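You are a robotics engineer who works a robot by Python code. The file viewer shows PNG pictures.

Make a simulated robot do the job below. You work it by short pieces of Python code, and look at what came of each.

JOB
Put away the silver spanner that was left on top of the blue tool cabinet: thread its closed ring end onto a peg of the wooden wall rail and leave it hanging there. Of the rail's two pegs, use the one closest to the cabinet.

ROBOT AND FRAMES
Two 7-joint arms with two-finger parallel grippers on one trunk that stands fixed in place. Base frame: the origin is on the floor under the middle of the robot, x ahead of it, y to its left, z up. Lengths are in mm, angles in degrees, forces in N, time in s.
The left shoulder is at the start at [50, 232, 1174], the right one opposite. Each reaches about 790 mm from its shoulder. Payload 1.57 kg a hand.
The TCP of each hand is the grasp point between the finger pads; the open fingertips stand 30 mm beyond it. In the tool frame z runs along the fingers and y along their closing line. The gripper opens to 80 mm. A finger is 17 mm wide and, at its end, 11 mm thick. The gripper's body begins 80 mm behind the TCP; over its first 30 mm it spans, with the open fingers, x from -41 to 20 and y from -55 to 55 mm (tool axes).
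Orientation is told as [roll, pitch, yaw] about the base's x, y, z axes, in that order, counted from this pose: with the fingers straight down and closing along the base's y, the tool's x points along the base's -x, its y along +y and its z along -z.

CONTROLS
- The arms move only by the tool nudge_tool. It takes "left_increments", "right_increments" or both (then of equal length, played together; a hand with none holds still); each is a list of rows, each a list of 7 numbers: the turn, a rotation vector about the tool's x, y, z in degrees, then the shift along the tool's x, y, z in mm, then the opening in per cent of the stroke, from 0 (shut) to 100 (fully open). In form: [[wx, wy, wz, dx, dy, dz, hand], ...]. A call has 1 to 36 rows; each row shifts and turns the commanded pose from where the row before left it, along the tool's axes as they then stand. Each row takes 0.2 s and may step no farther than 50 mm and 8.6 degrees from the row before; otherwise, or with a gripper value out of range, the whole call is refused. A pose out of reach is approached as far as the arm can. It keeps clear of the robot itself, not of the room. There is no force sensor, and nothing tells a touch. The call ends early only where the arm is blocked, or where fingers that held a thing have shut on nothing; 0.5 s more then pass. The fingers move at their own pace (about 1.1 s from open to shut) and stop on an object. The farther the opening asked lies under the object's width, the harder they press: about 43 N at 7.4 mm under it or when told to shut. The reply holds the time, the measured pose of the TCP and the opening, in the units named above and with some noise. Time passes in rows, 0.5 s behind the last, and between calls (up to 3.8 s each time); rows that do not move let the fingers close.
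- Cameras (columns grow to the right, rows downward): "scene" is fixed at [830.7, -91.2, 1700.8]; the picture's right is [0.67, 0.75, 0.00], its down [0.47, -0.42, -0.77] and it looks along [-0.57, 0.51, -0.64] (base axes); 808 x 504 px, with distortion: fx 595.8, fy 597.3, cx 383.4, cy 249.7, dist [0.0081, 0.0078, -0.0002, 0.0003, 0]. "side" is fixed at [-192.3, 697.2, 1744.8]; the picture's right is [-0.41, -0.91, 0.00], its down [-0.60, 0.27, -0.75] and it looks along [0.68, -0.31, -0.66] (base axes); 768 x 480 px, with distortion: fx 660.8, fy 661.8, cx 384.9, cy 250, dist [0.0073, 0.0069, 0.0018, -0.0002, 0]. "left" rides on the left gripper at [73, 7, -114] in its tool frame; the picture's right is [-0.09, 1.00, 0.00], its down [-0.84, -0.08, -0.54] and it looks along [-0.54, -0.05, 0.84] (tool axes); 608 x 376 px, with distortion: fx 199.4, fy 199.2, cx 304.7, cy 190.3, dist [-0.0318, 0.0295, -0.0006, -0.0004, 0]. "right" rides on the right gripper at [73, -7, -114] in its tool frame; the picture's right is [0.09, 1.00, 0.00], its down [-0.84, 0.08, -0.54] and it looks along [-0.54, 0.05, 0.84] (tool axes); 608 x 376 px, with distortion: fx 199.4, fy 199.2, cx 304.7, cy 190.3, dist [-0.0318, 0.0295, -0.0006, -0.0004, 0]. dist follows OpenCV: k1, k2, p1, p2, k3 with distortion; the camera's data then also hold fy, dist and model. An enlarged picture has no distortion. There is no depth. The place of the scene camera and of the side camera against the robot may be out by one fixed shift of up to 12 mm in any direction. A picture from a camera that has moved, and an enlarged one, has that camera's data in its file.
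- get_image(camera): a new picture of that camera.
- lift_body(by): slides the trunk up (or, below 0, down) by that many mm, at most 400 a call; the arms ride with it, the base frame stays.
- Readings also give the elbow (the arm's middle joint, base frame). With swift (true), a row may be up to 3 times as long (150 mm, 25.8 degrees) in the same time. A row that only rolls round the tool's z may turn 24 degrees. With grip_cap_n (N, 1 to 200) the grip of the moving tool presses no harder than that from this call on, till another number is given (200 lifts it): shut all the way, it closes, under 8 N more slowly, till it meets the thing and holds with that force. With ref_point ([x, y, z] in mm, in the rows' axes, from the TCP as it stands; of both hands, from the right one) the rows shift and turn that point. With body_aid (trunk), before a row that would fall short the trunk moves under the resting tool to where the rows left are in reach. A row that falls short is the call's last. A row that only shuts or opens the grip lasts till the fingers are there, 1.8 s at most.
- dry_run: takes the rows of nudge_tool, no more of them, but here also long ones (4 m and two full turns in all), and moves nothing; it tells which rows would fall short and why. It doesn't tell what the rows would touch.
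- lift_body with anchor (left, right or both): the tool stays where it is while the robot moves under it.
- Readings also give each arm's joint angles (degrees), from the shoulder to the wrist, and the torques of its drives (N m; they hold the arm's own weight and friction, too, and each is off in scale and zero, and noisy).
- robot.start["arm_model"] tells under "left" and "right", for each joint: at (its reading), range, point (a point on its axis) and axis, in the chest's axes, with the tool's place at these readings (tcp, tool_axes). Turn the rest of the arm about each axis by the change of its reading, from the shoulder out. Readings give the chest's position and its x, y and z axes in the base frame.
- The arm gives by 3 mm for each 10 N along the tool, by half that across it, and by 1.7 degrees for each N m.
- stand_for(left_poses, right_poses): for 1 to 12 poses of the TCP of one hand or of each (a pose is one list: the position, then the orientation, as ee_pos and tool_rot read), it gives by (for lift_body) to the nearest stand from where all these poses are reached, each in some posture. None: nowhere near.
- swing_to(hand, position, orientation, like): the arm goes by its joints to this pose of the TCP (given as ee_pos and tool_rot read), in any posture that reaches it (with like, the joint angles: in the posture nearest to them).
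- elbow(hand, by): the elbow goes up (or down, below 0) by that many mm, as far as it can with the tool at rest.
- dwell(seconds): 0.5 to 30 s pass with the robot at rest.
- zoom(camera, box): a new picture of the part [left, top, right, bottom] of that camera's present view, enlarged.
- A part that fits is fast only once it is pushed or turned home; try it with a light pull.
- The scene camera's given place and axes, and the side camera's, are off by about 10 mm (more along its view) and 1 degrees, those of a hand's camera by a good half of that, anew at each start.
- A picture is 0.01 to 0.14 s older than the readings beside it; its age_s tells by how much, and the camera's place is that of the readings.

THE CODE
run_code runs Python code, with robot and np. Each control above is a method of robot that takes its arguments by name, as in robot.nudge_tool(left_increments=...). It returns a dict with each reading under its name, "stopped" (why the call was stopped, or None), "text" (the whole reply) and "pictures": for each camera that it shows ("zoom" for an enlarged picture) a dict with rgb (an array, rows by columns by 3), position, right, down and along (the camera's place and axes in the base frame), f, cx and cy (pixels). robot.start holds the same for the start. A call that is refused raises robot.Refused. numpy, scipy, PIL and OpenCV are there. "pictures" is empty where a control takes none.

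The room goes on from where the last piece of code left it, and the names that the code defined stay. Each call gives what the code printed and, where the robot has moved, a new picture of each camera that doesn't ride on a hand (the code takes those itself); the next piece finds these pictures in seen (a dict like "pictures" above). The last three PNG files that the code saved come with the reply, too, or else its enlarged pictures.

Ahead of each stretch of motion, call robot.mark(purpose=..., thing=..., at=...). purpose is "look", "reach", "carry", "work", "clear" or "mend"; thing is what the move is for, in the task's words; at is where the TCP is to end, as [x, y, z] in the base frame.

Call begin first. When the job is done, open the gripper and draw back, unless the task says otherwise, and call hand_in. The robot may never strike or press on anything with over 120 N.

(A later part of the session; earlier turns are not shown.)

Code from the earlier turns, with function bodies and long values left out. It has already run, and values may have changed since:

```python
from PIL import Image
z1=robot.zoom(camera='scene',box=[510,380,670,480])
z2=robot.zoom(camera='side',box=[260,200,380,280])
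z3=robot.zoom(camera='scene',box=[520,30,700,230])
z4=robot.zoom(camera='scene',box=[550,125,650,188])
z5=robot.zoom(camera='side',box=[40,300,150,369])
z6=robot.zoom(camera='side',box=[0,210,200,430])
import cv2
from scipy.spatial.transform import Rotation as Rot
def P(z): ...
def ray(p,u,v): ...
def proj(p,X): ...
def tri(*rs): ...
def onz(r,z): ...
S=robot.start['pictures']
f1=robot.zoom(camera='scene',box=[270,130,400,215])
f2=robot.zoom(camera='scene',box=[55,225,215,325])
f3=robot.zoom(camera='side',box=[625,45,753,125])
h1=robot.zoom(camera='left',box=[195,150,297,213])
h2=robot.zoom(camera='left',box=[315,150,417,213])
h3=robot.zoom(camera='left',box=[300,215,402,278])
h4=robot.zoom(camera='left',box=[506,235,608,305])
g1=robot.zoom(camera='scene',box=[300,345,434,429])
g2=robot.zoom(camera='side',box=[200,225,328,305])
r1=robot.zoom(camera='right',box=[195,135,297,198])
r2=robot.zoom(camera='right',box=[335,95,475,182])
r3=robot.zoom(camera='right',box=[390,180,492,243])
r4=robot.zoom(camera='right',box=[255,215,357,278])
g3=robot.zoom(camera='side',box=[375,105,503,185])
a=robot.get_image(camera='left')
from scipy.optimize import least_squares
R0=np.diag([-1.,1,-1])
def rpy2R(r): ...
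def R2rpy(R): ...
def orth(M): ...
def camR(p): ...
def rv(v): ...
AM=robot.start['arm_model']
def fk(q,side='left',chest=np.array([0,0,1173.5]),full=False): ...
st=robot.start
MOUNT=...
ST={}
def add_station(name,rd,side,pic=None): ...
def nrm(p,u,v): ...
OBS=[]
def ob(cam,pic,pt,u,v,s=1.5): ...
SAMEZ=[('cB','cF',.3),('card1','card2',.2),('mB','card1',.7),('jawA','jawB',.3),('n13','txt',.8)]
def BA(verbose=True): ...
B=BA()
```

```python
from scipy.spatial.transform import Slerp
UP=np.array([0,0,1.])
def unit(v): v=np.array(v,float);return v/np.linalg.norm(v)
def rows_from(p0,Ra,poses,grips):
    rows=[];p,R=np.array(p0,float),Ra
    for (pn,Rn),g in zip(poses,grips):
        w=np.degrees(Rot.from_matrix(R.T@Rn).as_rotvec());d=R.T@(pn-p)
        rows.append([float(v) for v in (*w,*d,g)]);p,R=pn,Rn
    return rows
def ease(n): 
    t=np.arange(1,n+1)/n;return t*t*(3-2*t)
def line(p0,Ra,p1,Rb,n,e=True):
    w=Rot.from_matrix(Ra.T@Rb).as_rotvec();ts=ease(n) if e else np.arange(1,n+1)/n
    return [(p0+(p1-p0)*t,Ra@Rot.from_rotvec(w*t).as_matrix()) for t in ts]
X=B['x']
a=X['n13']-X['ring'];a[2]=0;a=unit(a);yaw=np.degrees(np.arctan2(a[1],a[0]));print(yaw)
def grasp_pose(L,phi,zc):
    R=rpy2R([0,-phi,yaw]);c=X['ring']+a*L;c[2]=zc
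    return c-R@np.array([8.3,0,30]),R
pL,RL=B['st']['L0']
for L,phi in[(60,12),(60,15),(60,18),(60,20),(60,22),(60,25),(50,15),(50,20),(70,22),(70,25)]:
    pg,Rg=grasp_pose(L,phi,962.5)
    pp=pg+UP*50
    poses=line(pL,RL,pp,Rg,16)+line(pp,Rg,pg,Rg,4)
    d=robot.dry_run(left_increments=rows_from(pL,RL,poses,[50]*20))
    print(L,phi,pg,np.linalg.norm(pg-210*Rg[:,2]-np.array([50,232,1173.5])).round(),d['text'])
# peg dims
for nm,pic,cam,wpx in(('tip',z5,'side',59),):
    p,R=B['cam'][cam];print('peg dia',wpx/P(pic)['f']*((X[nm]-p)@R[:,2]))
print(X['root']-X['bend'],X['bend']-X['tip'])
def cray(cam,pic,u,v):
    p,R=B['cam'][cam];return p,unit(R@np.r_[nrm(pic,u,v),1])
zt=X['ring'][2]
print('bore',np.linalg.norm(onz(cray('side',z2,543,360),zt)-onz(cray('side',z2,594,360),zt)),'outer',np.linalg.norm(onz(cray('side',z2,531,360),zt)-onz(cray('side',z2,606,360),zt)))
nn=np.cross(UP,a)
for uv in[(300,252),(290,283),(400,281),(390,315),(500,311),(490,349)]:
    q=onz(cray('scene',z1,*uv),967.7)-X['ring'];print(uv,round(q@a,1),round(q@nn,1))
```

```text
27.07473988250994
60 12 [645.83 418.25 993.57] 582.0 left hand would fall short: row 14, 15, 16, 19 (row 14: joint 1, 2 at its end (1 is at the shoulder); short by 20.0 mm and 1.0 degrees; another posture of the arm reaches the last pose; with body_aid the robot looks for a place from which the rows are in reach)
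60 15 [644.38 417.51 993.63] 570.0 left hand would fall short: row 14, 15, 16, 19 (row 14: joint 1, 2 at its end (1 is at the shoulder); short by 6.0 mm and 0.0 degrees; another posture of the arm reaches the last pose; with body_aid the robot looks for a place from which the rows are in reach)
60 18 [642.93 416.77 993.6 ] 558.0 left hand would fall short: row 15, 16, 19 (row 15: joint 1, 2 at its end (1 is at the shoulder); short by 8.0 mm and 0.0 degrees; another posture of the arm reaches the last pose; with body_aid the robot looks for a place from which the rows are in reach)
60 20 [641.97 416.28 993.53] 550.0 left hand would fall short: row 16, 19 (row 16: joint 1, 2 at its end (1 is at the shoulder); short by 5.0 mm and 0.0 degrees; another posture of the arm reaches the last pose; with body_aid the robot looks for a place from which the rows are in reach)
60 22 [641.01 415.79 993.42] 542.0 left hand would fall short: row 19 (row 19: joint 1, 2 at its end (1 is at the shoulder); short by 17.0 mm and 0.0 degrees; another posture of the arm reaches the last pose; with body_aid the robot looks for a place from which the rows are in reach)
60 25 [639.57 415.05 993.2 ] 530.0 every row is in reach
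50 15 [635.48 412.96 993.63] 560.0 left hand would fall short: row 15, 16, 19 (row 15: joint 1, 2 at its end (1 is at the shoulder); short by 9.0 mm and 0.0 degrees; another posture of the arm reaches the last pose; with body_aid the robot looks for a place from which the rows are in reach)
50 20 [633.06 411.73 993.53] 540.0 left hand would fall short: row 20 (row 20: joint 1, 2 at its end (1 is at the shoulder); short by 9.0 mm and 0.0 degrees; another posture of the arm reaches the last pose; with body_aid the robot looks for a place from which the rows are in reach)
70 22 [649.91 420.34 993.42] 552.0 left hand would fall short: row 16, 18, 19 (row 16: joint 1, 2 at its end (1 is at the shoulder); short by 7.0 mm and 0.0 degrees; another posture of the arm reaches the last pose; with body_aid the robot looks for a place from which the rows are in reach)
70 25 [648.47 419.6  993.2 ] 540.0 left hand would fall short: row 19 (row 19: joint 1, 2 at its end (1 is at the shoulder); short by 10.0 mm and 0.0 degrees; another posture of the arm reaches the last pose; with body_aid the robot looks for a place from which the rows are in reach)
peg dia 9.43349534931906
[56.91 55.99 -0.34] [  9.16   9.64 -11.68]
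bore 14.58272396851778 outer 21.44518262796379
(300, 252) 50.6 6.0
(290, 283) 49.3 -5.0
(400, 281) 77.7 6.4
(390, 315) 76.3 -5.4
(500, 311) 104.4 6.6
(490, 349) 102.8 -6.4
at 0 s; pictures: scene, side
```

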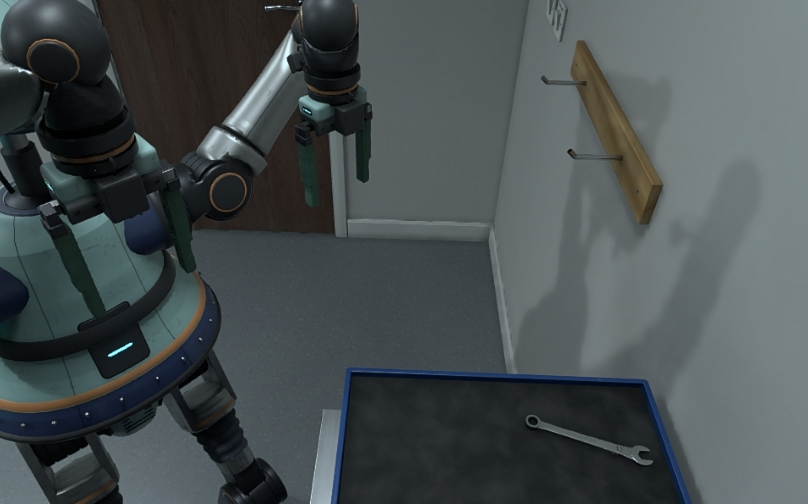

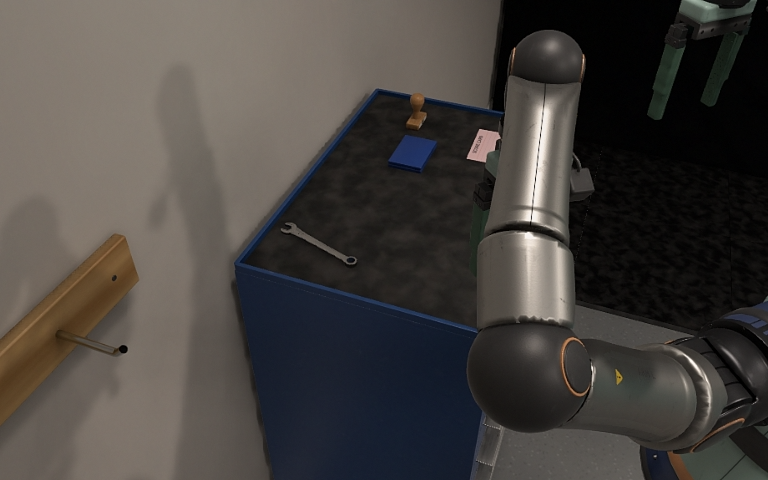

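```python
L,phi=60,28
pg,Rg=grasp_pose(L,phi,962.5)
pp=pg-40*Rg[:,2]
w=unit([np.cos(np.radians(44.8)),np.sin(np.radians(44.8)),0])
def spR(th,w):
    t=np.radians(th);e3=w*np.cos(t)-UP*np.sin(t);e1=-w*np.sin(t)-UP*np.cos(t)
    return np.c_[e1,np.cross(e3,e1),e3]
ringc=X['ring']-UP*4.5
Hs_p=Rg.T@(ringc-pg);Hs_R=Rg.T@spR(90,-a);print(Hs_p,Hs_R)
def tool_for(c,th):
    R=spR(th,w)@Hs_R.T;return c-R@Hs_p,R
td=unit(X['bend']-X['tip'])
pT,RT=tool_for(X['tip']-30*td,41)
def carry(p0,Ra,p1,Rb,ts):
    Rb0=Rb@rv([0,0,180]);wv=Rot.from_matrix(Ra.T@Rb0).as_rotvec()
    return [(p0+(p1-p0)*t,Ra@Rot.from_rotvec(wv*t).as_matrix()@rv([0,0,-180*t])) for t in ts]
pl=pg+UP*70-a*25
poses=line(pL,RL,pp,Rg,8,False)+[(pg,Rg),(pg+a*4-UP*4,Rg),(pl,Rg)]+carry(pl,Rg,pT,RT,np.arange(1,13)/12)
poses+=[tool_for(X['tip']+8*td,41),tool_for(X['bend'],20),tool_for(X['bend']+10*w,0),tool_for(X['bend']+50*w,0)]
pe,Re=poses[-1];poses+=[(pe-w*120,Re)]
print(len(poses),robot.dry_run(left_increments=rows_from(pL,RL,poses,[50]*len(poses)))['text'])
for p,R in poses[-7:]: print(p,R2rpy(R),'wrist',p-210*R[:,2])
```

```text
[59.47  0.   -1.56] [[-0.88 -0.    0.47]
 [ 0.   -1.   -0.  ]
 [ 0.47 -0.    0.88]]
28 every row is in reach
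[ 329.62  673.15 1152.23] [  -5.76   20.83 -152.72] wrist [ 273.23  620.37 1347.51]
[ 303.59  697.72 1160.35] [   0.    21.  -135.2] wrist [ 250.19  644.69 1356.4 ]
[ 323.26  718.41 1135.27] [   0.    21.  -135.2] wrist [ 269.86  665.38 1331.32]
[ 336.66  732.01 1110.69] [  -0.    42.  -135.2] wrist [ 236.96  633.   1266.75]
[ 355.55  750.76 1098.4 ] [   0.    62.  -135.2] wrist [ 223.98  620.11 1196.99]
[ 383.93  778.95 1098.4 ] [   0.    62.  -135.2] wrist [ 252.36  648.3  1196.99]
[ 298.78  694.39 1098.4 ] [   0.    62.  -135.2] wrist [ 167.21  563.74 1196.99]
at 0 s; pictures: scene, side
```

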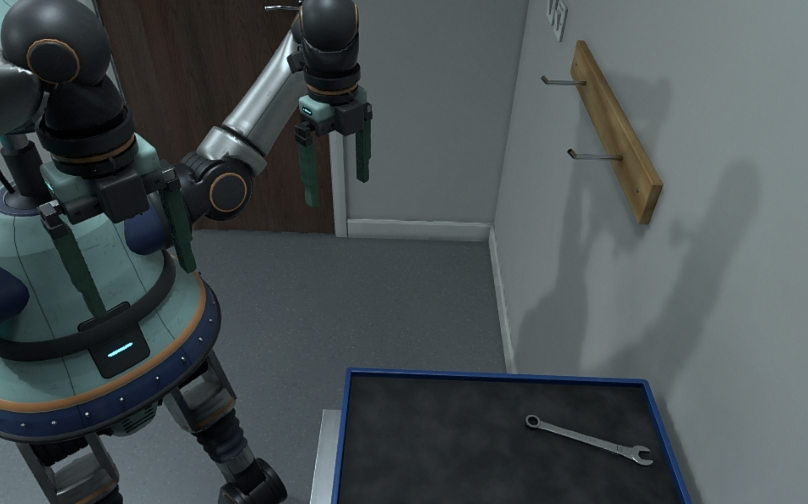

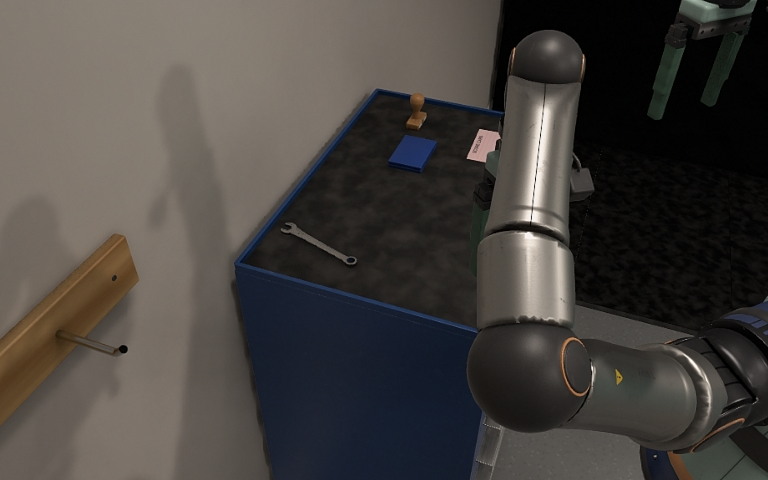

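```python
pp=pg-35*Rg[:,2]
poses=line(pL,RL,pp,Rg,18)
grips=list(np.linspace(100,40,13)[1:])+[40]*6
rows=rows_from(pL,RL,poses,grips)
d=robot.dry_run(left_increments=rows);print(d['text'])
assert 'every row' in d['text']
robot.mark(purpose='reach',thing='silver spanner',at=[float(v) for v in pg])
m1=robot.nudge_tool(left_increments=rows);print(m1['text']);print(pp,R2rpy(Rg),m1['pictures'].keys())
cmd=(pp.copy(),Rg.copy())
i1=robot.get_image(camera='left')['pictures']['left']
def zoom_at(cam,uv,wd):
    W,H={'scene':(808,504),'side':(768,480),'left':(608,376),'right':(608,376)}[cam]
    ht=wd*H/W;l=int(np.clip(uv[0]-wd/2,0,W-wd));t=int(np.clip(uv[1]-ht/2,0,H-ht))
    return robot.zoom(camera=cam,box=[l,t,l+int(wd),t+int(ht)])
def cproj(cam,pic,Xw):
    p,R=B['cam'][cam] if isinstance(cam,str) else cam
    v=R.T@(np.array(Xw)-p);q=P(pic);return np.array([q['f']*v[0]/v[2]+q['cx'],q['f']*v[1]/v[2]+q['cy']])
c=X['ring']+a*55+UP*15
k1=zoom_at('scene',cproj('scene',S['scene'],c),134)
k2=zoom_at('side',cproj('side',S['side'],c),128)
k3=robot.zoom(camera='left',box=[130,60,470,270])
```

```text
every row is in reach
clock: 4.1
left_ee_pos: [622.8, 406.8, 1023.9]
left_tool_rot: [0.2, -28.0, 27.0]
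left_finger_gap: 32.5
left_joint angles: [-57.2, 143.9, 32.2, 67.7, -71.9, 49.9, -130.9]
left_joint torques: [13.31, 3.22, 3.8, -3.79, -0.05, -0.15, -0.02]
left_elbow: [265.7, 398.5, 1290.1]
right_ee_pos: [347.4, 11.6, 1333.2]
right_tool_rot: [0.1, -0.1, 0.0]
right_finger_gap: 80.0
right_joint angles: [142.7, -0.1, -93.2, 55.2, -41.9, 115.1, -114.9]
right_joint torques: [8.55, 3.0, 2.14, -3.58, 0.0, 0.07, 0.09]
right_elbow: [229.0, -210.8, 1406.9]
left joints allow a turn about the tool's z of: [40.0, -300.0]
trunk travel left (down, up): [-342.0, 100.0]
chest position: [-0.2, -0.3, 1173.7]
chest axes: [[1.0, 0.0, 0.0], [0.0, 1.0, 0.0], [0.0, 0.0, 1.0]]
[ 623.51  406.84 1023.79] [ -0.   -28.    27.07] dict_keys([])
at 4 s; pictures: scene, side, 044_zoom.png, 045_zoom.png, 046_zoom.png
```

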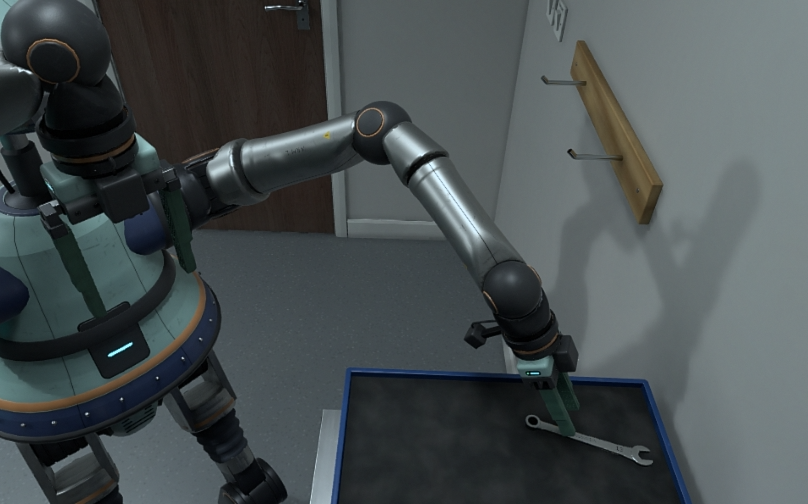

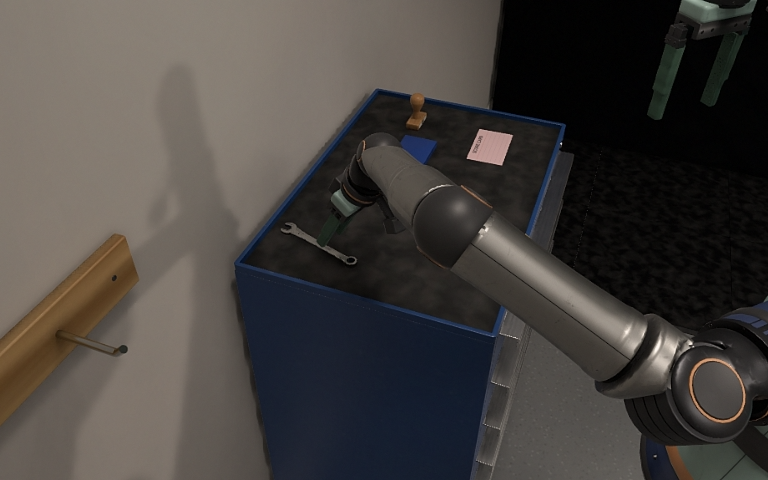

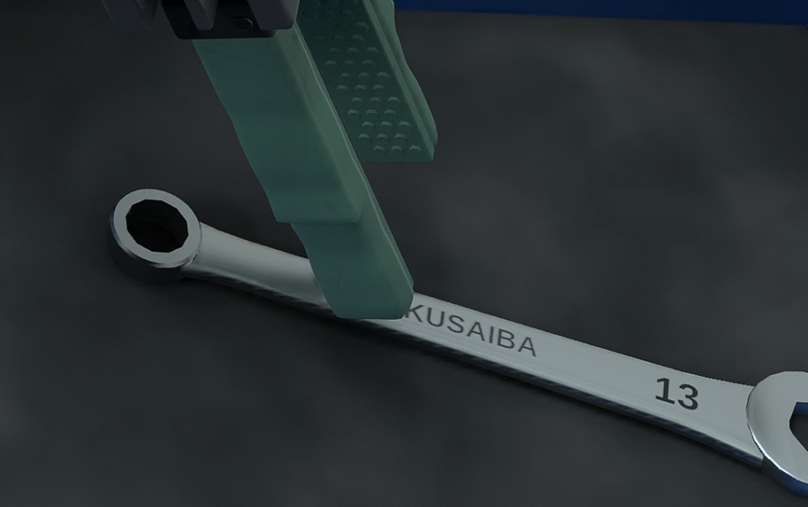

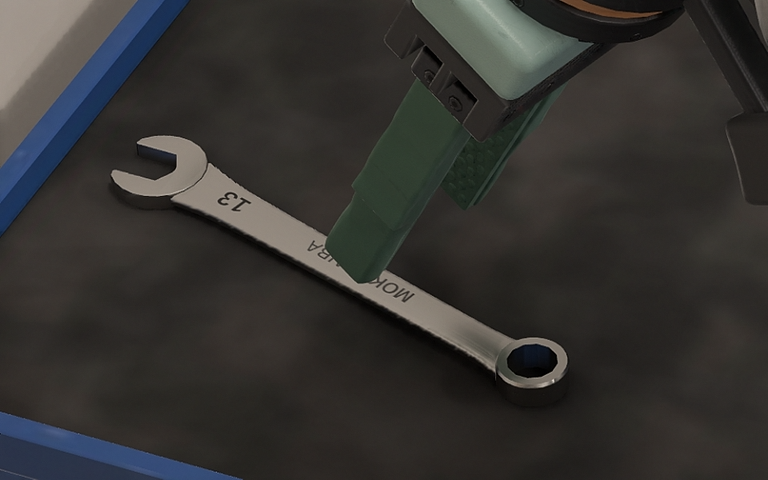

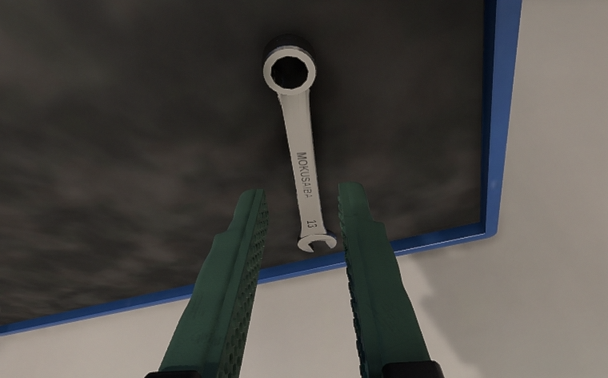

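```python
k4=robot.zoom(camera='left',box=[245,140,357,209])
k5=robot.zoom(camera='left',box=[242,70,344,133])
k6=robot.zoom(camera='left',box=[340,150,442,213])
```

```text
at 4 s; pictures: 048_zoom.png, 049_zoom.png, 050_zoom.png
```

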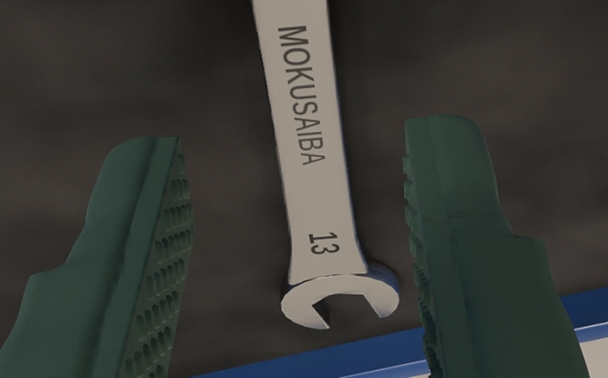

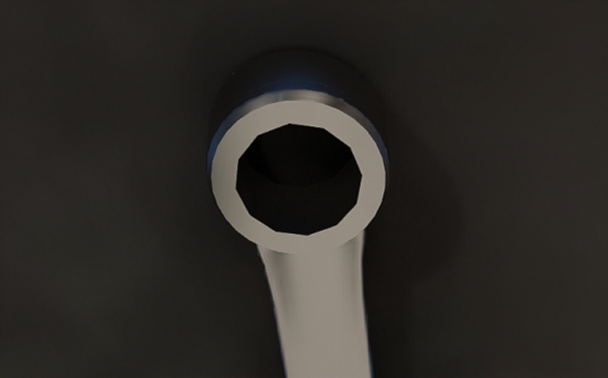

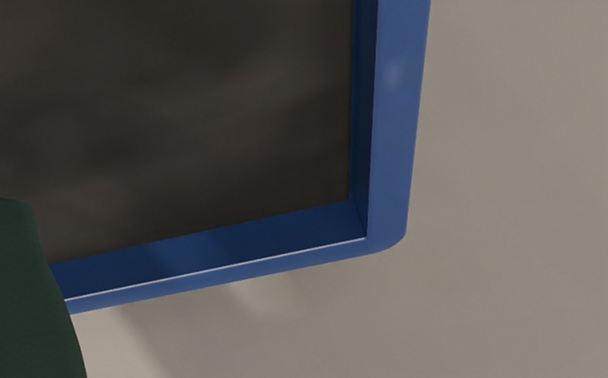

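```python
add_station('L1',m1,'left',i1)
ob('L1',k4,('F','L1',1,-1),178,137);ob('L1',k4,('F','L1',1,1),405,119)
ob('L1',k5,'ring',299,182);ob('L1',k4,'n13',324,243);ob('L1',k4,'txt',303,101,3)
ob('L1',k4,'jawA',383,318,3);ob('L1',k4,'jawB',328,329,3)
ob('L1',k6,'cB',367,238);ob('L1',k6,'mB',349,198)
ob('scene',k1,('F','L1',-1,1),432,161);ob('side',k2,('F','L1',1,-1),465,210);ob('side',k2,('F','L1',1,1),378,279,3)
B=BA();X=B['x']
p1,R1=B['st']['L1']
a=X['n13']-X['ring'];a[2]=0;a=unit(a);nn=np.cross(UP,a);yaw=np.degrees(np.arctan2(a[1],a[0]));print(yaw,p1,R2rpy(R1))
for uv in[(256,20),(330,20),(268,100),(340,100),(285,200),(353,200)]:
    q=onz(cray('L1',k4,*uv),X['txt'][2]-.5)-X['ring'];print(uv,round(q@a,1),round(q@nn,1))
pg2,Rg2=grasp_pose(60,28,X['card1'][2]+.3);print(pg2,R1.T@(pg2-p1))
```

```text
L1 read/cam [array([ 622.8,  406.8, 1023.9]), array([ 624.14,  406.77, 1024.15])] fk [ 623.1   406.84 1023.28]
scene [-18.96  -8.21   7.07  -0.82   0.46   0.18] +- [3.33 1.98 1.87 0.16 0.21 0.1 ]
side [-6.54 -3.79 -7.88  0.02  0.49 -0.33] +- [2.25 2.6  2.21 0.13 0.14 0.09]
left [ 2.9   2.93 -3.77  0.35  0.45 -0.3 ] +- [0.44 0.45 0.91 0.15 0.14 0.12]
right [-4.67 -3.11  0.15 -0.53 -0.11  0.01] +- [0.54 0.42 0.97 0.16 0.13 0.12]
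L0 [ 0.33  0.74  0.16 -0.01  0.   -0.04] +- [0.65 0.67 0.65 0.09 0.09 0.09]
R0 [ 0.29 -0.36  0.03 -0.05 -0.01 -0.01] +- [0.72 0.69 0.7  0.09 0.1  0.09]
L1 [-0.5  -0.25 -0.19  0.01  0.    0.03] +- [0.75 0.72 0.68 0.09 0.09 0.09]
bend [ 367.95  764.8  1151.49] +- [1.3  1.4  1.45]
cB [664.14 568.26 970.49] +- [0.98 1.08 1.07]
cF [350.45 255.2  970.48] +- [0.8  0.77 1.07]
card1 [800.25  43.13 960.48] +- [1.87 1.15 1.36]
card2 [893.13 -43.37 960.49] +- [2.34 1.39 1.38]
jawA [727.86 474.59 966.31] +- [1.07 1.04 1.16]
jawB [737.86 463.41 966.32] +- [1.08 1.04 1.16]
mB [664.65 567.36 960.3 ] +- [1.   1.27 1.21]
n13 [698.49 445.72 966.59] +- [0.99 0.91 1.1 ]
ring [592.52 391.3  970.09] +- [0.81 0.74 1.05]
root [ 425.07  821.12 1151.24] +- [1.33 1.47 1.44]
screw [ 495.84  750.47 1150.78] +- [1.17 1.33 1.2 ]
tip [ 358.75  755.1  1163.2 ] +- [1.08 1.28 1.23]
txt [652.83 422.29 967.04] +- [0.92 0.86 1.1 ]
fing [-0.27  0.91 -0.11] +- [0.1  0.13 0.67]
rms 0.43502422070221414
big side ('F', 'L1', 1, 1) [ 5.69 -9.13]
27.182987277014778 [ 622.97  406.54 1023.83] [  0.22 -27.96  26.96]
(256, 20) 46.2 -5.9
(330, 20) 47.7 6.3
(268, 100) 67.3 -6.4
(340, 100) 69.0 6.7
(285, 200) 100.6 -6.8
(353, 200) 102.6 7.4
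[639.88 415.62 991.17] [-1.64  0.28 37.85]
at 4 s; pictures: none, as the robot has not moved
```

```python
OBS[:]=[o for o in OBS if not(o[0]=='side' and o[1]==('F','L1',1,1))]
B=BA(False);X=B['x'];p1,R1=B['st']['L1']
zmat=(X['card1'][2]+X['mB'][2])/2
pg,Rg=grasp_pose(61,28,zmat+.5);dl=R1.T@(pg-p1);print(zmat,pg,dl)
ts=np.diff(np.r_[0,ease(6)])
rows=[[0,0,0,*map(float,dl*t),40] for t in ts]+[[0,0,0,0,0,0,40],[0,0,0,0,0,0,0]]
d=robot.dry_run(left_increments=rows);print(d['text']);assert 'every row' in d['text']
robot.mark(purpose='reach',thing='silver spanner',at=[float(v) for v in pg])
m2=robot.nudge_tool(left_increments=rows);print(m2['text'])
i2=robot.get_image(camera='left')['pictures']['left']
c=X['ring']+a*70+UP*5
k7=zoom_at('scene',cproj('scene',S['scene'],c),140)
k8=zoom_at('side',cproj('side',S['side'],c),128)
k9=robot.zoom(camera='left',box=[190,80,410,216])
```

```text
rms 0.2939981269423604
960.2632883561398 [640.86 416.18 991.15] [-2.61  0.3  38.47]
every row is in reach
clock: 6.5
left_ee_pos: [641.5, 416.8, 991.9]
left_tool_rot: [0.1, -27.9, 27.2]
left_finger_gap: 12.1
left_joint angles: [-64.8, 145.7, 33.9, 59.5, -69.8, 47.6, -134.7]
left_joint torques: [14.58, 2.19, 3.66, -3.37, -0.06, -0.18, -0.01]
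left_elbow: [283.3, 388.0, 1263.1]
right_ee_pos: [347.4, 11.6, 1333.2]
right_tool_rot: [0.1, -0.1, 0.0]
right_finger_gap: 80.0
right_joint angles: [142.7, -0.1, -93.2, 55.2, -41.9, 115.1, -114.9]
right_joint torques: [8.75, 3.04, 2.52, -3.57, -0.06, -0.01, 0.08]
right_elbow: [229.0, -210.8, 1406.9]
left joints allow a turn about the tool's z of: [30.0, -300.0]
trunk travel left (down, up): [-342.0, 100.0]
chest position: [-0.2, -0.3, 1173.7]
chest axes: [[1.0, 0.0, 0.0], [0.0, 1.0, 0.0], [0.0, 0.0, 1.0]]
at 6 s; pictures: scene, side, 054_zoom.png, 055_zoom.png, 056_zoom.png
```

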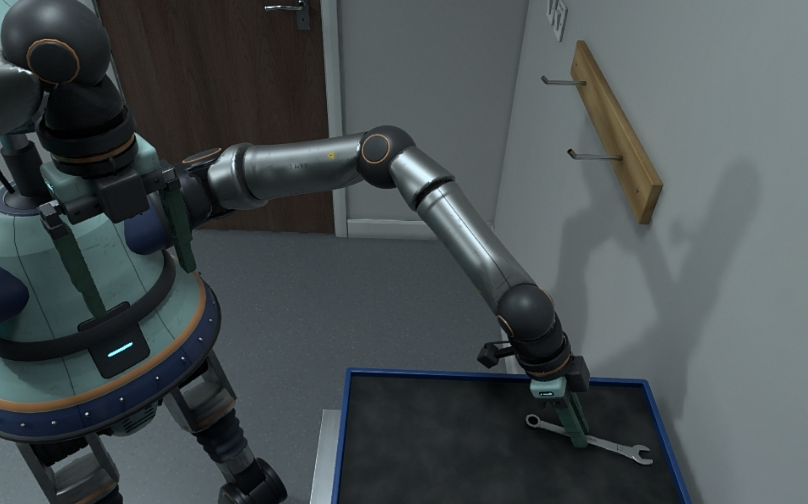

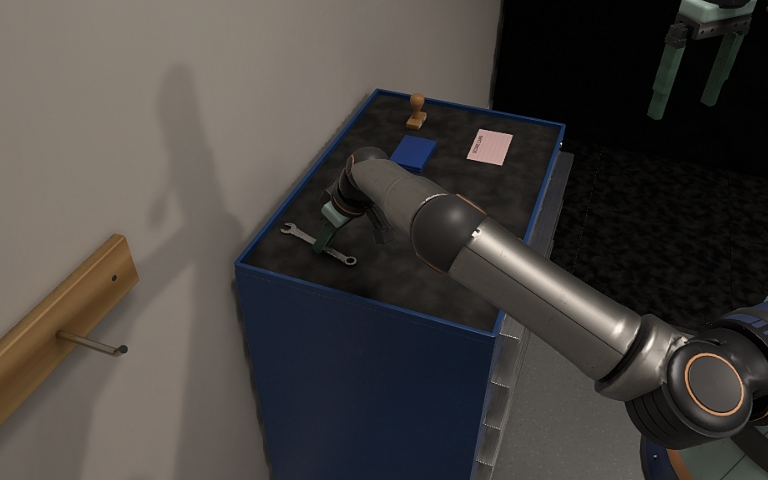

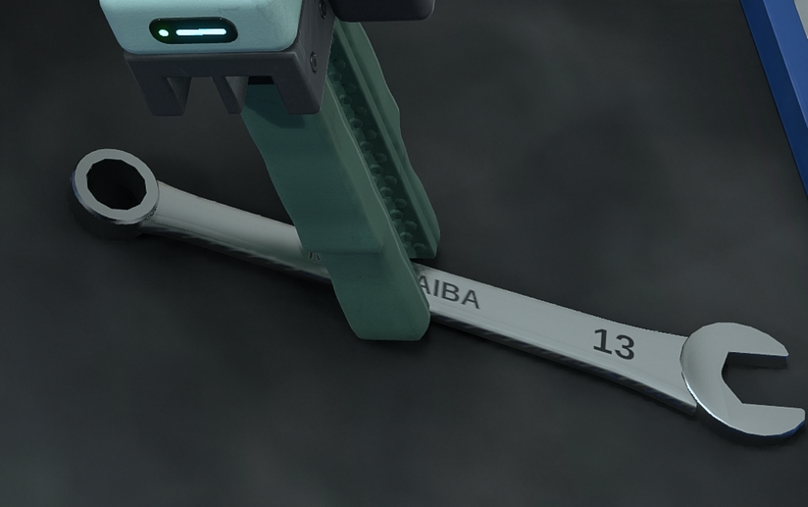

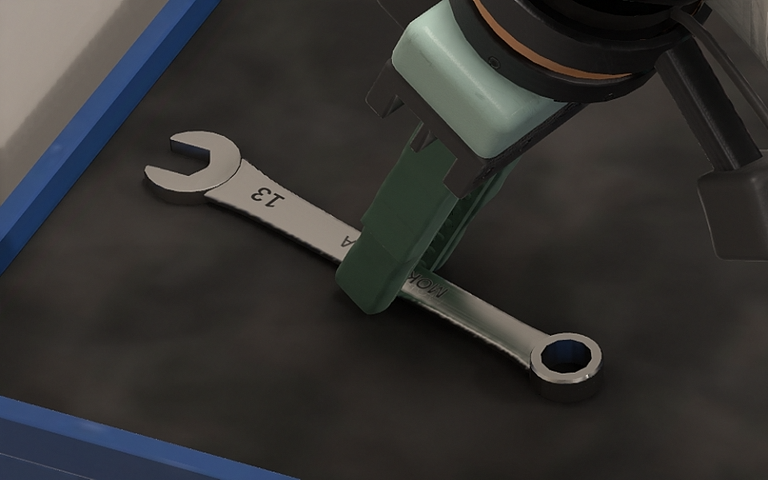

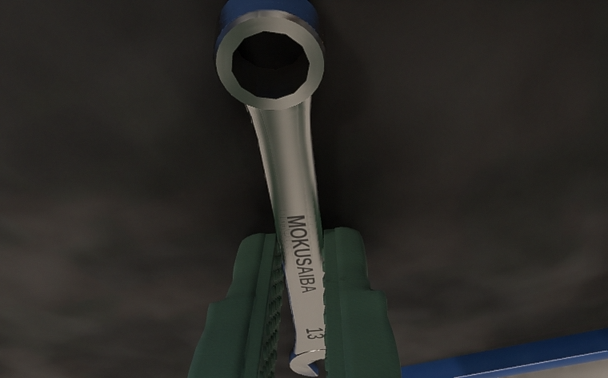

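```python
RB=[228,66,348,140]
k10=robot.zoom(camera='left',box=RB)
pc=pg.copy();Rc=Rg.copy()
pl=pg+UP*55-a*35+nn*10
poses=line(pc,Rc,pl,Rc,7)
rows=rows_from(pc,Rc,poses,[0]*7)
d=robot.dry_run(left_increments=rows);print(d['text']);assert 'every row' in d['text']
robot.mark(purpose='carry',thing='silver spanner',at=[float(v) for v in pT])
m3=robot.nudge_tool(left_increments=rows);print(m3['text'][:330],pl)
pc=pl.copy()
i3=robot.get_image(camera='left')['pictures']['left']
c=X['ring']+a*72+(pl-pg)
k11=zoom_at('scene',cproj('scene',S['scene'],c),150)
k12=zoom_at('side',cproj('side',S['side'],c),128)
k13=robot.zoom(camera='left',box=RB)
Image.fromarray(P(k11)['rgb']).save('a.png');Image.fromarray(P(k12)['rgb']).save('b.png')
Image.fromarray(np.hstack([P(k10)['rgb'],P(k13)['rgb']])).save('c.png')
```

```text
every row is in reach
clock: 8.1
left_ee_pos: [605.6, 409.2, 1045.5]
left_tool_rot: [0.1, -27.9, 27.2]
left_finger_gap: 12.1
left_joint angles: [-51.5, 141.9, 30.4, 72.7, -72.2, 51.6, -130.0]
left_joint torques: [13.09, 3.18, 4.52, -3.69, -0.13, -0.19, -0.02]
left_elbow: [248.5, 405.9, 1310.7]
right_ee_pos: [347.4, 11.8, 1333.1]
right_tool_rot: [0.1, [ 605.16  409.09 1046.15]
at 8 s; pictures: scene, side, a.png, b.png, c.png
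```

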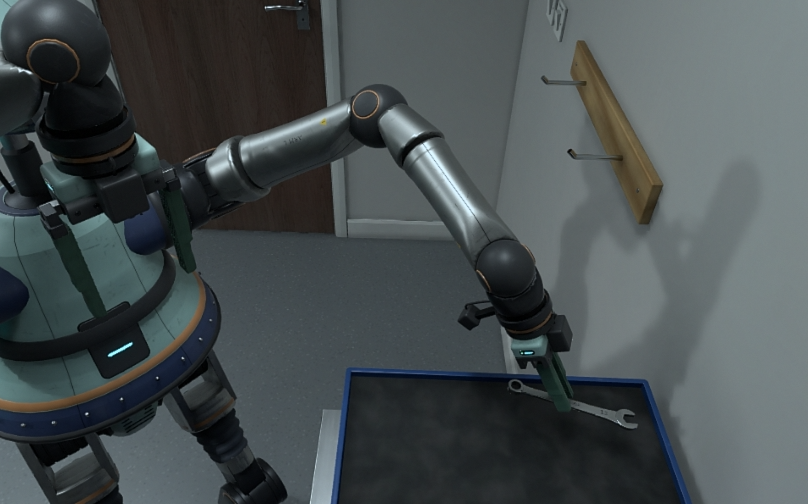

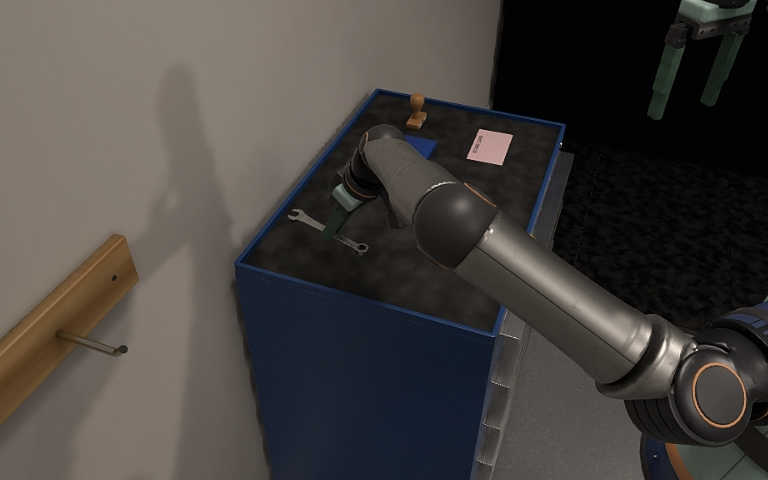

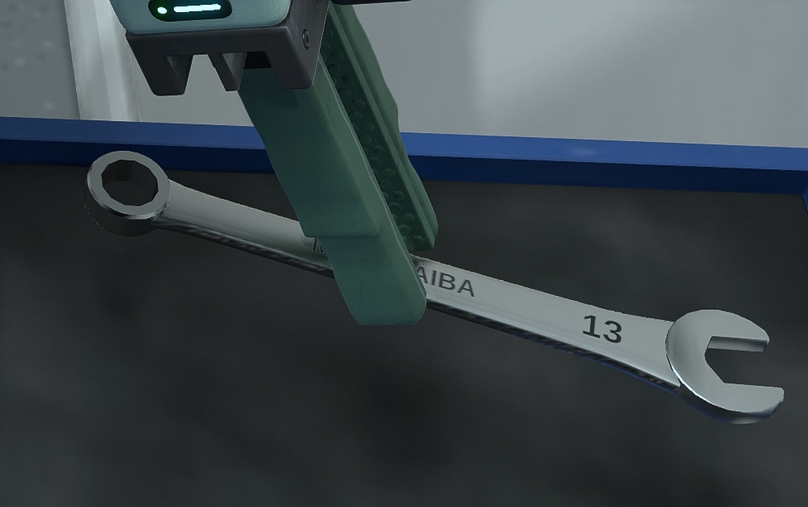

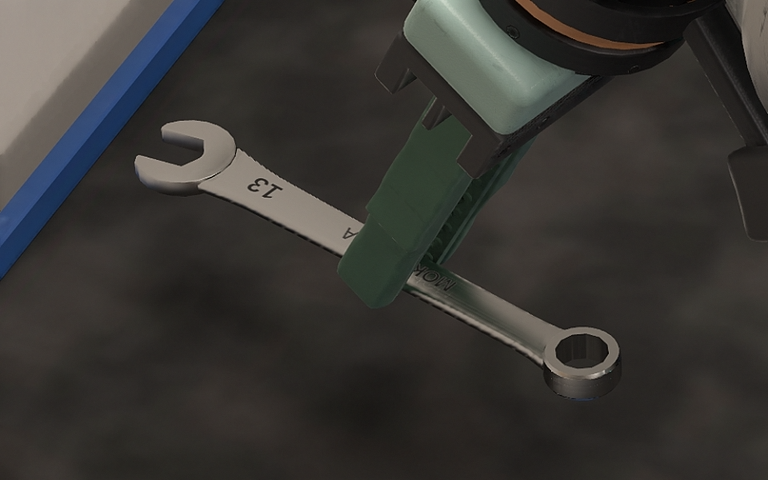

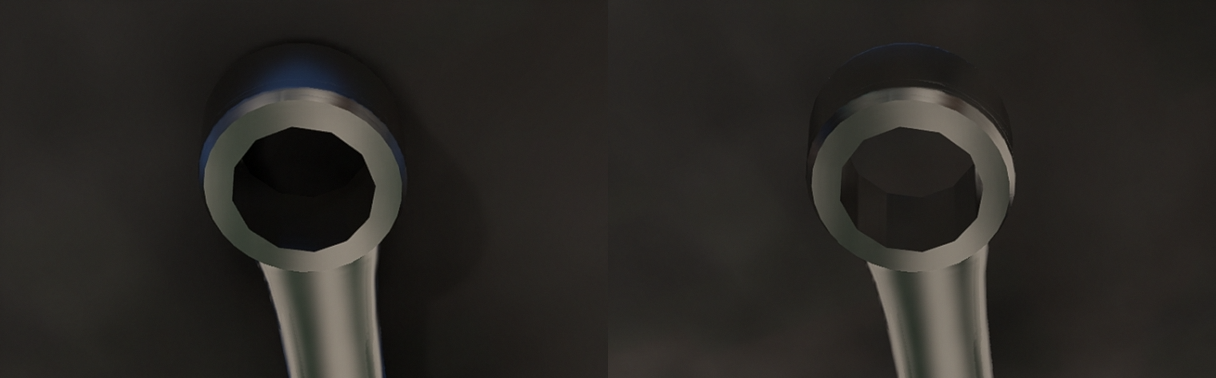

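```python
add_station('L2',m2,'left',i2);add_station('L3',m3,'left',i3)
ob('L2',k10,('T','L2','ring'),304,193);ob('scene',k7,('T','L2','ring'),116,184);ob('side',k8,('T','L2','ring'),566.5,356.5)
ob('L3',k13,('T','L3','ring'),303.5,193);ob('scene',k11,('T','L3','ring'),129.5,183);ob('side',k12,('T','L3','ring'),582,351)
ob('L2',k9,('T','L2','n13'),315.5,333.5);ob('scene',k7,('T','L2','n13'),614,344,2);ob('side',k8,('T','L2','n13'),268,198,2)
ob('scene',k11,('T','L3','n13'),602,329,2);ob('side',k12,('T','L3','n13'),265,189,2)
ob('scene',k11,('F','L3',-1,1),433,250,2);ob('scene',k7,('F','L2',-1,1),435,258,2)
B=BA();X=B['x']
# bore polygon in the hand camera
poly=np.array([(291,127.5),(329,131),(360,153),(374,185),(370,218),(348,242),(315,252),(280,247),(249,229),(232,201),(234,168),(256,140)])
def bore_fit(stn,pic,poly,c0):
    p,R=B['st'][stn];pcam,Rcam=B['cam'][stn];ct=(R.T@(pcam-p),R.T@Rcam)
    def res(x):
        Rr=Hs_R@rv([x[3],x[4],0]);ang=np.radians(x[5]+30*np.arange(12))
        pts=x[:3]+x[6]*(np.outer(np.cos(ang),Rr[:,0])+np.outer(np.sin(ang),Rr[:,1]))
        return np.r_[(np.array([cproj(ct,pic,q) for q in pts])-poly).ravel(),(x[2]-c0[2])*10]
    o=min((least_squares(res,np.r_[c0,0,0,a0,7.2]) for a0 in(150,180,210)),key=lambda o:o.cost);return o.x,o.cost
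print(bore_fit('L3',k13,poly,X['Tring']))
print('in-hand n13-ring in spanner axes',Hs_R.T@(X['Tn13']-X['Tring']),'on mat',spR(90,-a).T@(X['n13']-X['ring']))
```

```text
L2 read/cam [array([641.5, 416.8, 991.9]), array([641.27, 417.37, 990.36])] fk [641.36 417.24 991.15]
L3 read/cam [array([ 605.6,  409.2, 1045.5]), array([ 606.44,  409.05, 1045.72])] fk [ 606.28  409.12 1045.77]
scene [-20.38  -8.8    6.67  -0.84   0.55   0.18] +- [3.08 1.86 1.64 0.15 0.2  0.08]
side [-6.88 -3.8  -7.52 -0.    0.48 -0.35] +- [2.05 2.45 2.11 0.12 0.13 0.09]
left [ 2.71  2.81 -3.55  0.39  0.49 -0.29] +- [0.38 0.39 0.88 0.14 0.12 0.12]
right [-4.8  -3.13  0.4  -0.51 -0.09  0.  ] +- [0.51 0.4  0.95 0.16 0.12 0.12]
L0 [ 0.36  0.59 -0.05 -0.01 -0.01 -0.04] +- [0.63 0.63 0.63 0.09 0.09 0.09]
R0 [ 0.18 -0.44  0.   -0.05 -0.01 -0.01] +- [0.7  0.67 0.69 0.09 0.1  0.09]
L1 [-0.75 -0.34 -0.4   0.01  0.01  0.03] +- [0.53 0.49 0.53 0.09 0.09 0.09]
L2 [-0.3   0.12  0.28 -0.    0.    0.  ] +- [0.53 0.51 0.54 0.1  0.1  0.1 ]
L3 [ 0.62  0.15  0.16 -0.    0.   -0.  ] +- [0.51 0.48 0.51 0.1  0.1  0.1 ]
bend [ 367.95  765.1  1150.92] +- [1.21 1.14 1.38]
cB [664.1  568.47 969.96] +- [0.75 0.77 0.91]
cF [350.33 255.3  969.98] +- [0.7  0.68 0.93]
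card1 [800.31  43.14 959.9 ] +- [1.7  0.99 1.2 ]
card2 [893.21 -43.34 959.91] +- [2.15 1.22 1.22]
jawA [727.78 474.73 965.73] +- [0.85 0.79 0.97]
jawB [737.77 463.54 965.74] +- [0.85 0.79 0.98]
mB [664.62 567.58 959.73] +- [0.79 0.98 1.03]
n13 [698.39 445.8  966.07] +- [0.76 0.65 0.93]
ring [592.44 391.31 969.68] +- [0.62 0.52 0.91]
root [ 425.09  821.5  1150.68] +- [1.23 1.16 1.35]
screw [ 495.95  750.67 1150.3 ] +- [1.06 1.08 1.12]
tip [ 358.74  755.38 1162.65] +- [0.98 1.   1.15]
txt [652.72 422.37 966.54] +- [0.71 0.62 0.93]
Tn13 [-44.77   0.1   52.51] +- [0.34 0.37 0.86]
Tring [58.95  0.16 -6.22] +- [0.21 0.2  0.83]
fing [-0.27  0.85 -0.05] +- [0.1  0.12 0.67]
rms 0.27295682813232924
(array([ 58.96,   0.12,  -6.22,   0.62,   0.51, 178.45,   7.38]), np.float64(5.991783812954624))
in-hand n13-ring in spanner axes [119.16   0.06   3.16] on mat [119.14  -0.08   3.61]
at 8 s; pictures: none, as the robot has not moved
```

```python
Hs_p=X['Tring']+4.9*Hs_R[:,2]
td=unit(X['bend']-X['tip']);th0=np.degrees(np.arcsin(-td[2]));print(Hs_p,td,th0)
th0=41;td=spR(th0,w)[:,2]
pT,RT=tool_for(X['tip']-25*td,th0)
def trap(n,r):
    v=np.minimum(1,np.minimum((np.arange(n)+.5)/r,(n-np.arange(n)-.5)/r));return np.cumsum(v)/v.sum()
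poses=carry(pc,Rc,pT,RT,trap(28,4))
rows=rows_from(pc,Rc,poses,[0]*len(poses))
A=np.array(rows);print(np.linalg.norm(A[:,:3],axis=1).max(),np.linalg.norm(A[:,3:6],axis=1).max())
sv=np.cross(UP,w);Wf=np.c_[w,sv,UP]
print('tip',Wf.T@X['tip'],'root',Wf.T@X['root'],'cab',Wf.T@X['cB'])
for p,R in poses[::3]: print('ring',Wf.T@(p+R@Hs_p),'jaw',Wf.T@(p+R@(Hs_p+165*Hs_R[:,0])),'cam',Wf.T@(p+R@np.array([95,7,-114])))
d=robot.dry_run(left_increments=rows);print(d['text']);assert 'every row' in d['text']
assert min((p+R@(Hs_p+165*Hs_R[:,0]))[2] for p,R in poses)>1000
robot.mark(purpose='carry',thing='silver spanner',at=[float(v) for v in pT])
m4=robot.nudge_tool(left_increments=rows);print(m4['text'],pT,R2rpy(RT))
pc,Rc=pT.copy(),RT.copy()
i4=robot.get_image(camera='left')['pictures']['left']
k14=zoom_at('scene',cproj('scene',S['scene'],X['tip']),134)
k15=zoom_at('side',cproj('side',S['side'],X['tip']),128)
k16=robot.zoom(camera='left',box=[170,10,420,165])
```

```text
[61.25  0.16 -1.89] [ 0.52  0.55 -0.66] 41.2095297723699
8.179144691449704 18.063538165259654
tip [ 786.82  283.21 1162.65] root [ 880.49  283.38 1150.68] cab [871.79 -64.58 969.96]
ring [ 664.94 -118.2  1019.67] jaw [ 822.98 -165.61 1019.56] cam [ 588.19  -87.36 1102.81]
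ring [ 661.45 -101.43 1029.68] jaw [ 826.18 -109.89 1025.67] cam [ 582.    -80.51 1113.37]
ring [ 664.3   -74.16 1048.94] jaw [ 819.61  -21.41 1031.03] cam [ 585.23  -69.82 1135.45]
ring [ 676.84  -42.39 1071.15] jaw [ 799.63   60.78 1032.36] cam [ 604.    -53.21 1162.42]
ring [ 696.66   -2.38 1094.78] jaw [ 769.62  131.53 1031.75] cam [ 634.96  -24.57 1192.01]
ring [ 719.95   48.16 1118.21] jaw [ 734.83  187.73 1031.47] cam [ 672.47   20.1  1221.71]
ring [ 742.23  109.59 1139.96] jaw [ 701.44  228.88 1033.52] cam [ 709.65   81.88 1249.17]
ring [ 759.18  180.31 1158.95] jaw [ 675.38  257.23 1039.43] cam [ 739.66  158.78 1272.57]
ring [ 767.33  253.78 1174.02] jaw [ 661.57  276.58 1049.43] cam [ 756.55  242.31 1290.23]
ring [ 767.95  283.21 1179.05] jaw [ 659.7   283.21 1054.53] cam [ 759.28  276.37 1295.81]
every row is in reach
clock: 14.1
left_ee_pos: [306.3, 704.0, 1153.9]
left_tool_rot: [-0.1, 21.2, -135.0]
left_finger_gap: 12.1
left_joint angles: [19.1, 121.2, -27.6, 70.4, -65.9, 74.3, 14.5]
left_joint torques: [3.61, 11.83, 5.28, -2.53, -0.02, -0.41, -0.04]
left_elbow: [17.1, 487.0, 1313.2]
right_ee_pos: [347.3, 11.8, 1333.2]
right_tool_rot: [0.1, -0.1, 0.0]
right_finger_gap: 80.0
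right_joint angles: [142.8, -0.2, -93.2, 54.9, -42.0, 115.3, -115.0]
right_joint torques: [8.62, 2.81, 2.27, -3.48, -0.02, 0.02, 0.12]
right_elbow: [229.3, -209.8, 1409.4]
left joints allow a turn about the tool's z of: [190.0, -190.0]
trunk travel left (down, up): [-342.0, 100.0]
chest position: [0.2, 0.4, 1171.9]
chest axes: [[1.0, 0.0, 0.0001], [0.0, 1.0, -0.0002], [-0.0001, 0.0002, 1.0]] [ 305.15  702.38 1155.34] [   0.    21.  -135.2]
at 14 s; pictures: scene, side, 069_zoom.png, 070_zoom.png, 071_zoom.png
```

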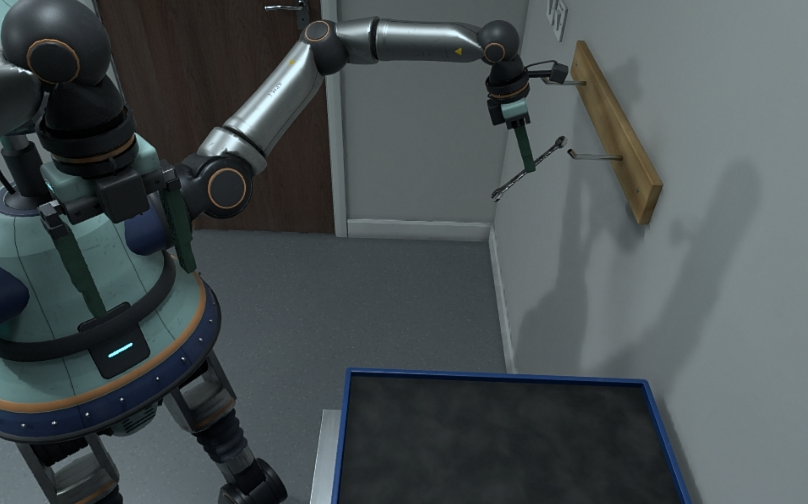

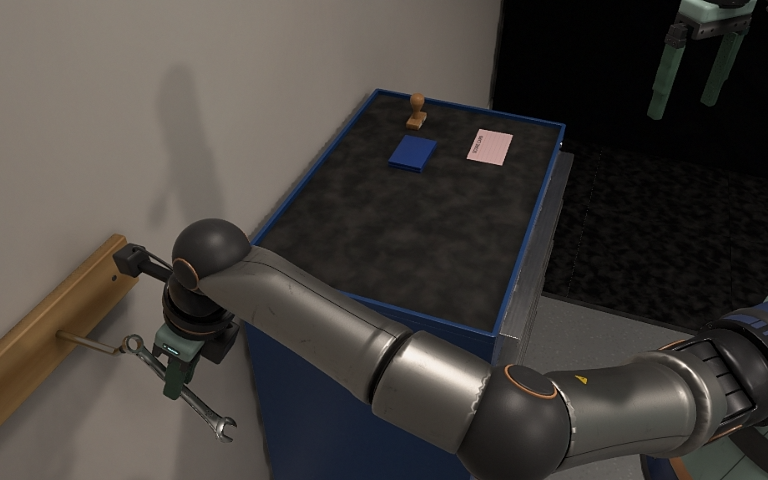

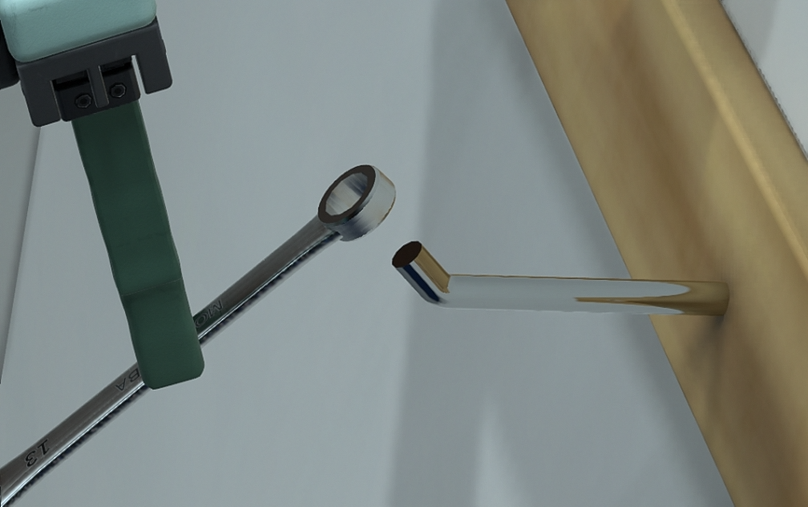

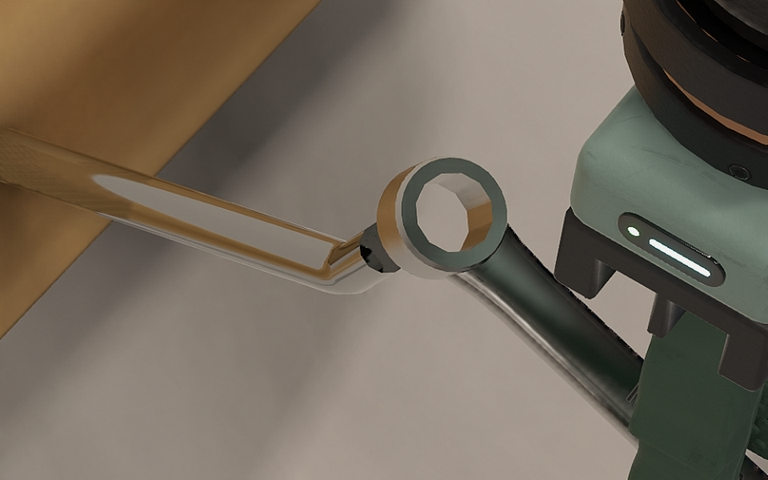

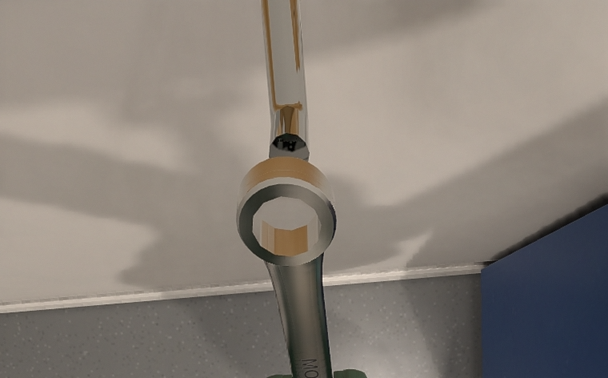

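```python
i4b=robot.get_image(camera='left')['pictures']['left'];print(i4['position'],i4b['position'])
k17=zoom_at('scene',cproj('scene',S['scene'],X['tip']),70)
k18=zoom_at('side',cproj('side',S['side'],X['tip']),70)
k19=robot.zoom(camera='left',box=[218,42,358,128])
```

```text
[ 330.1  718.2 1287. ] [ 330.1  718.2 1287. ]
at 14 s; pictures: 074_zoom.png, 075_zoom.png, 076_zoom.png
```

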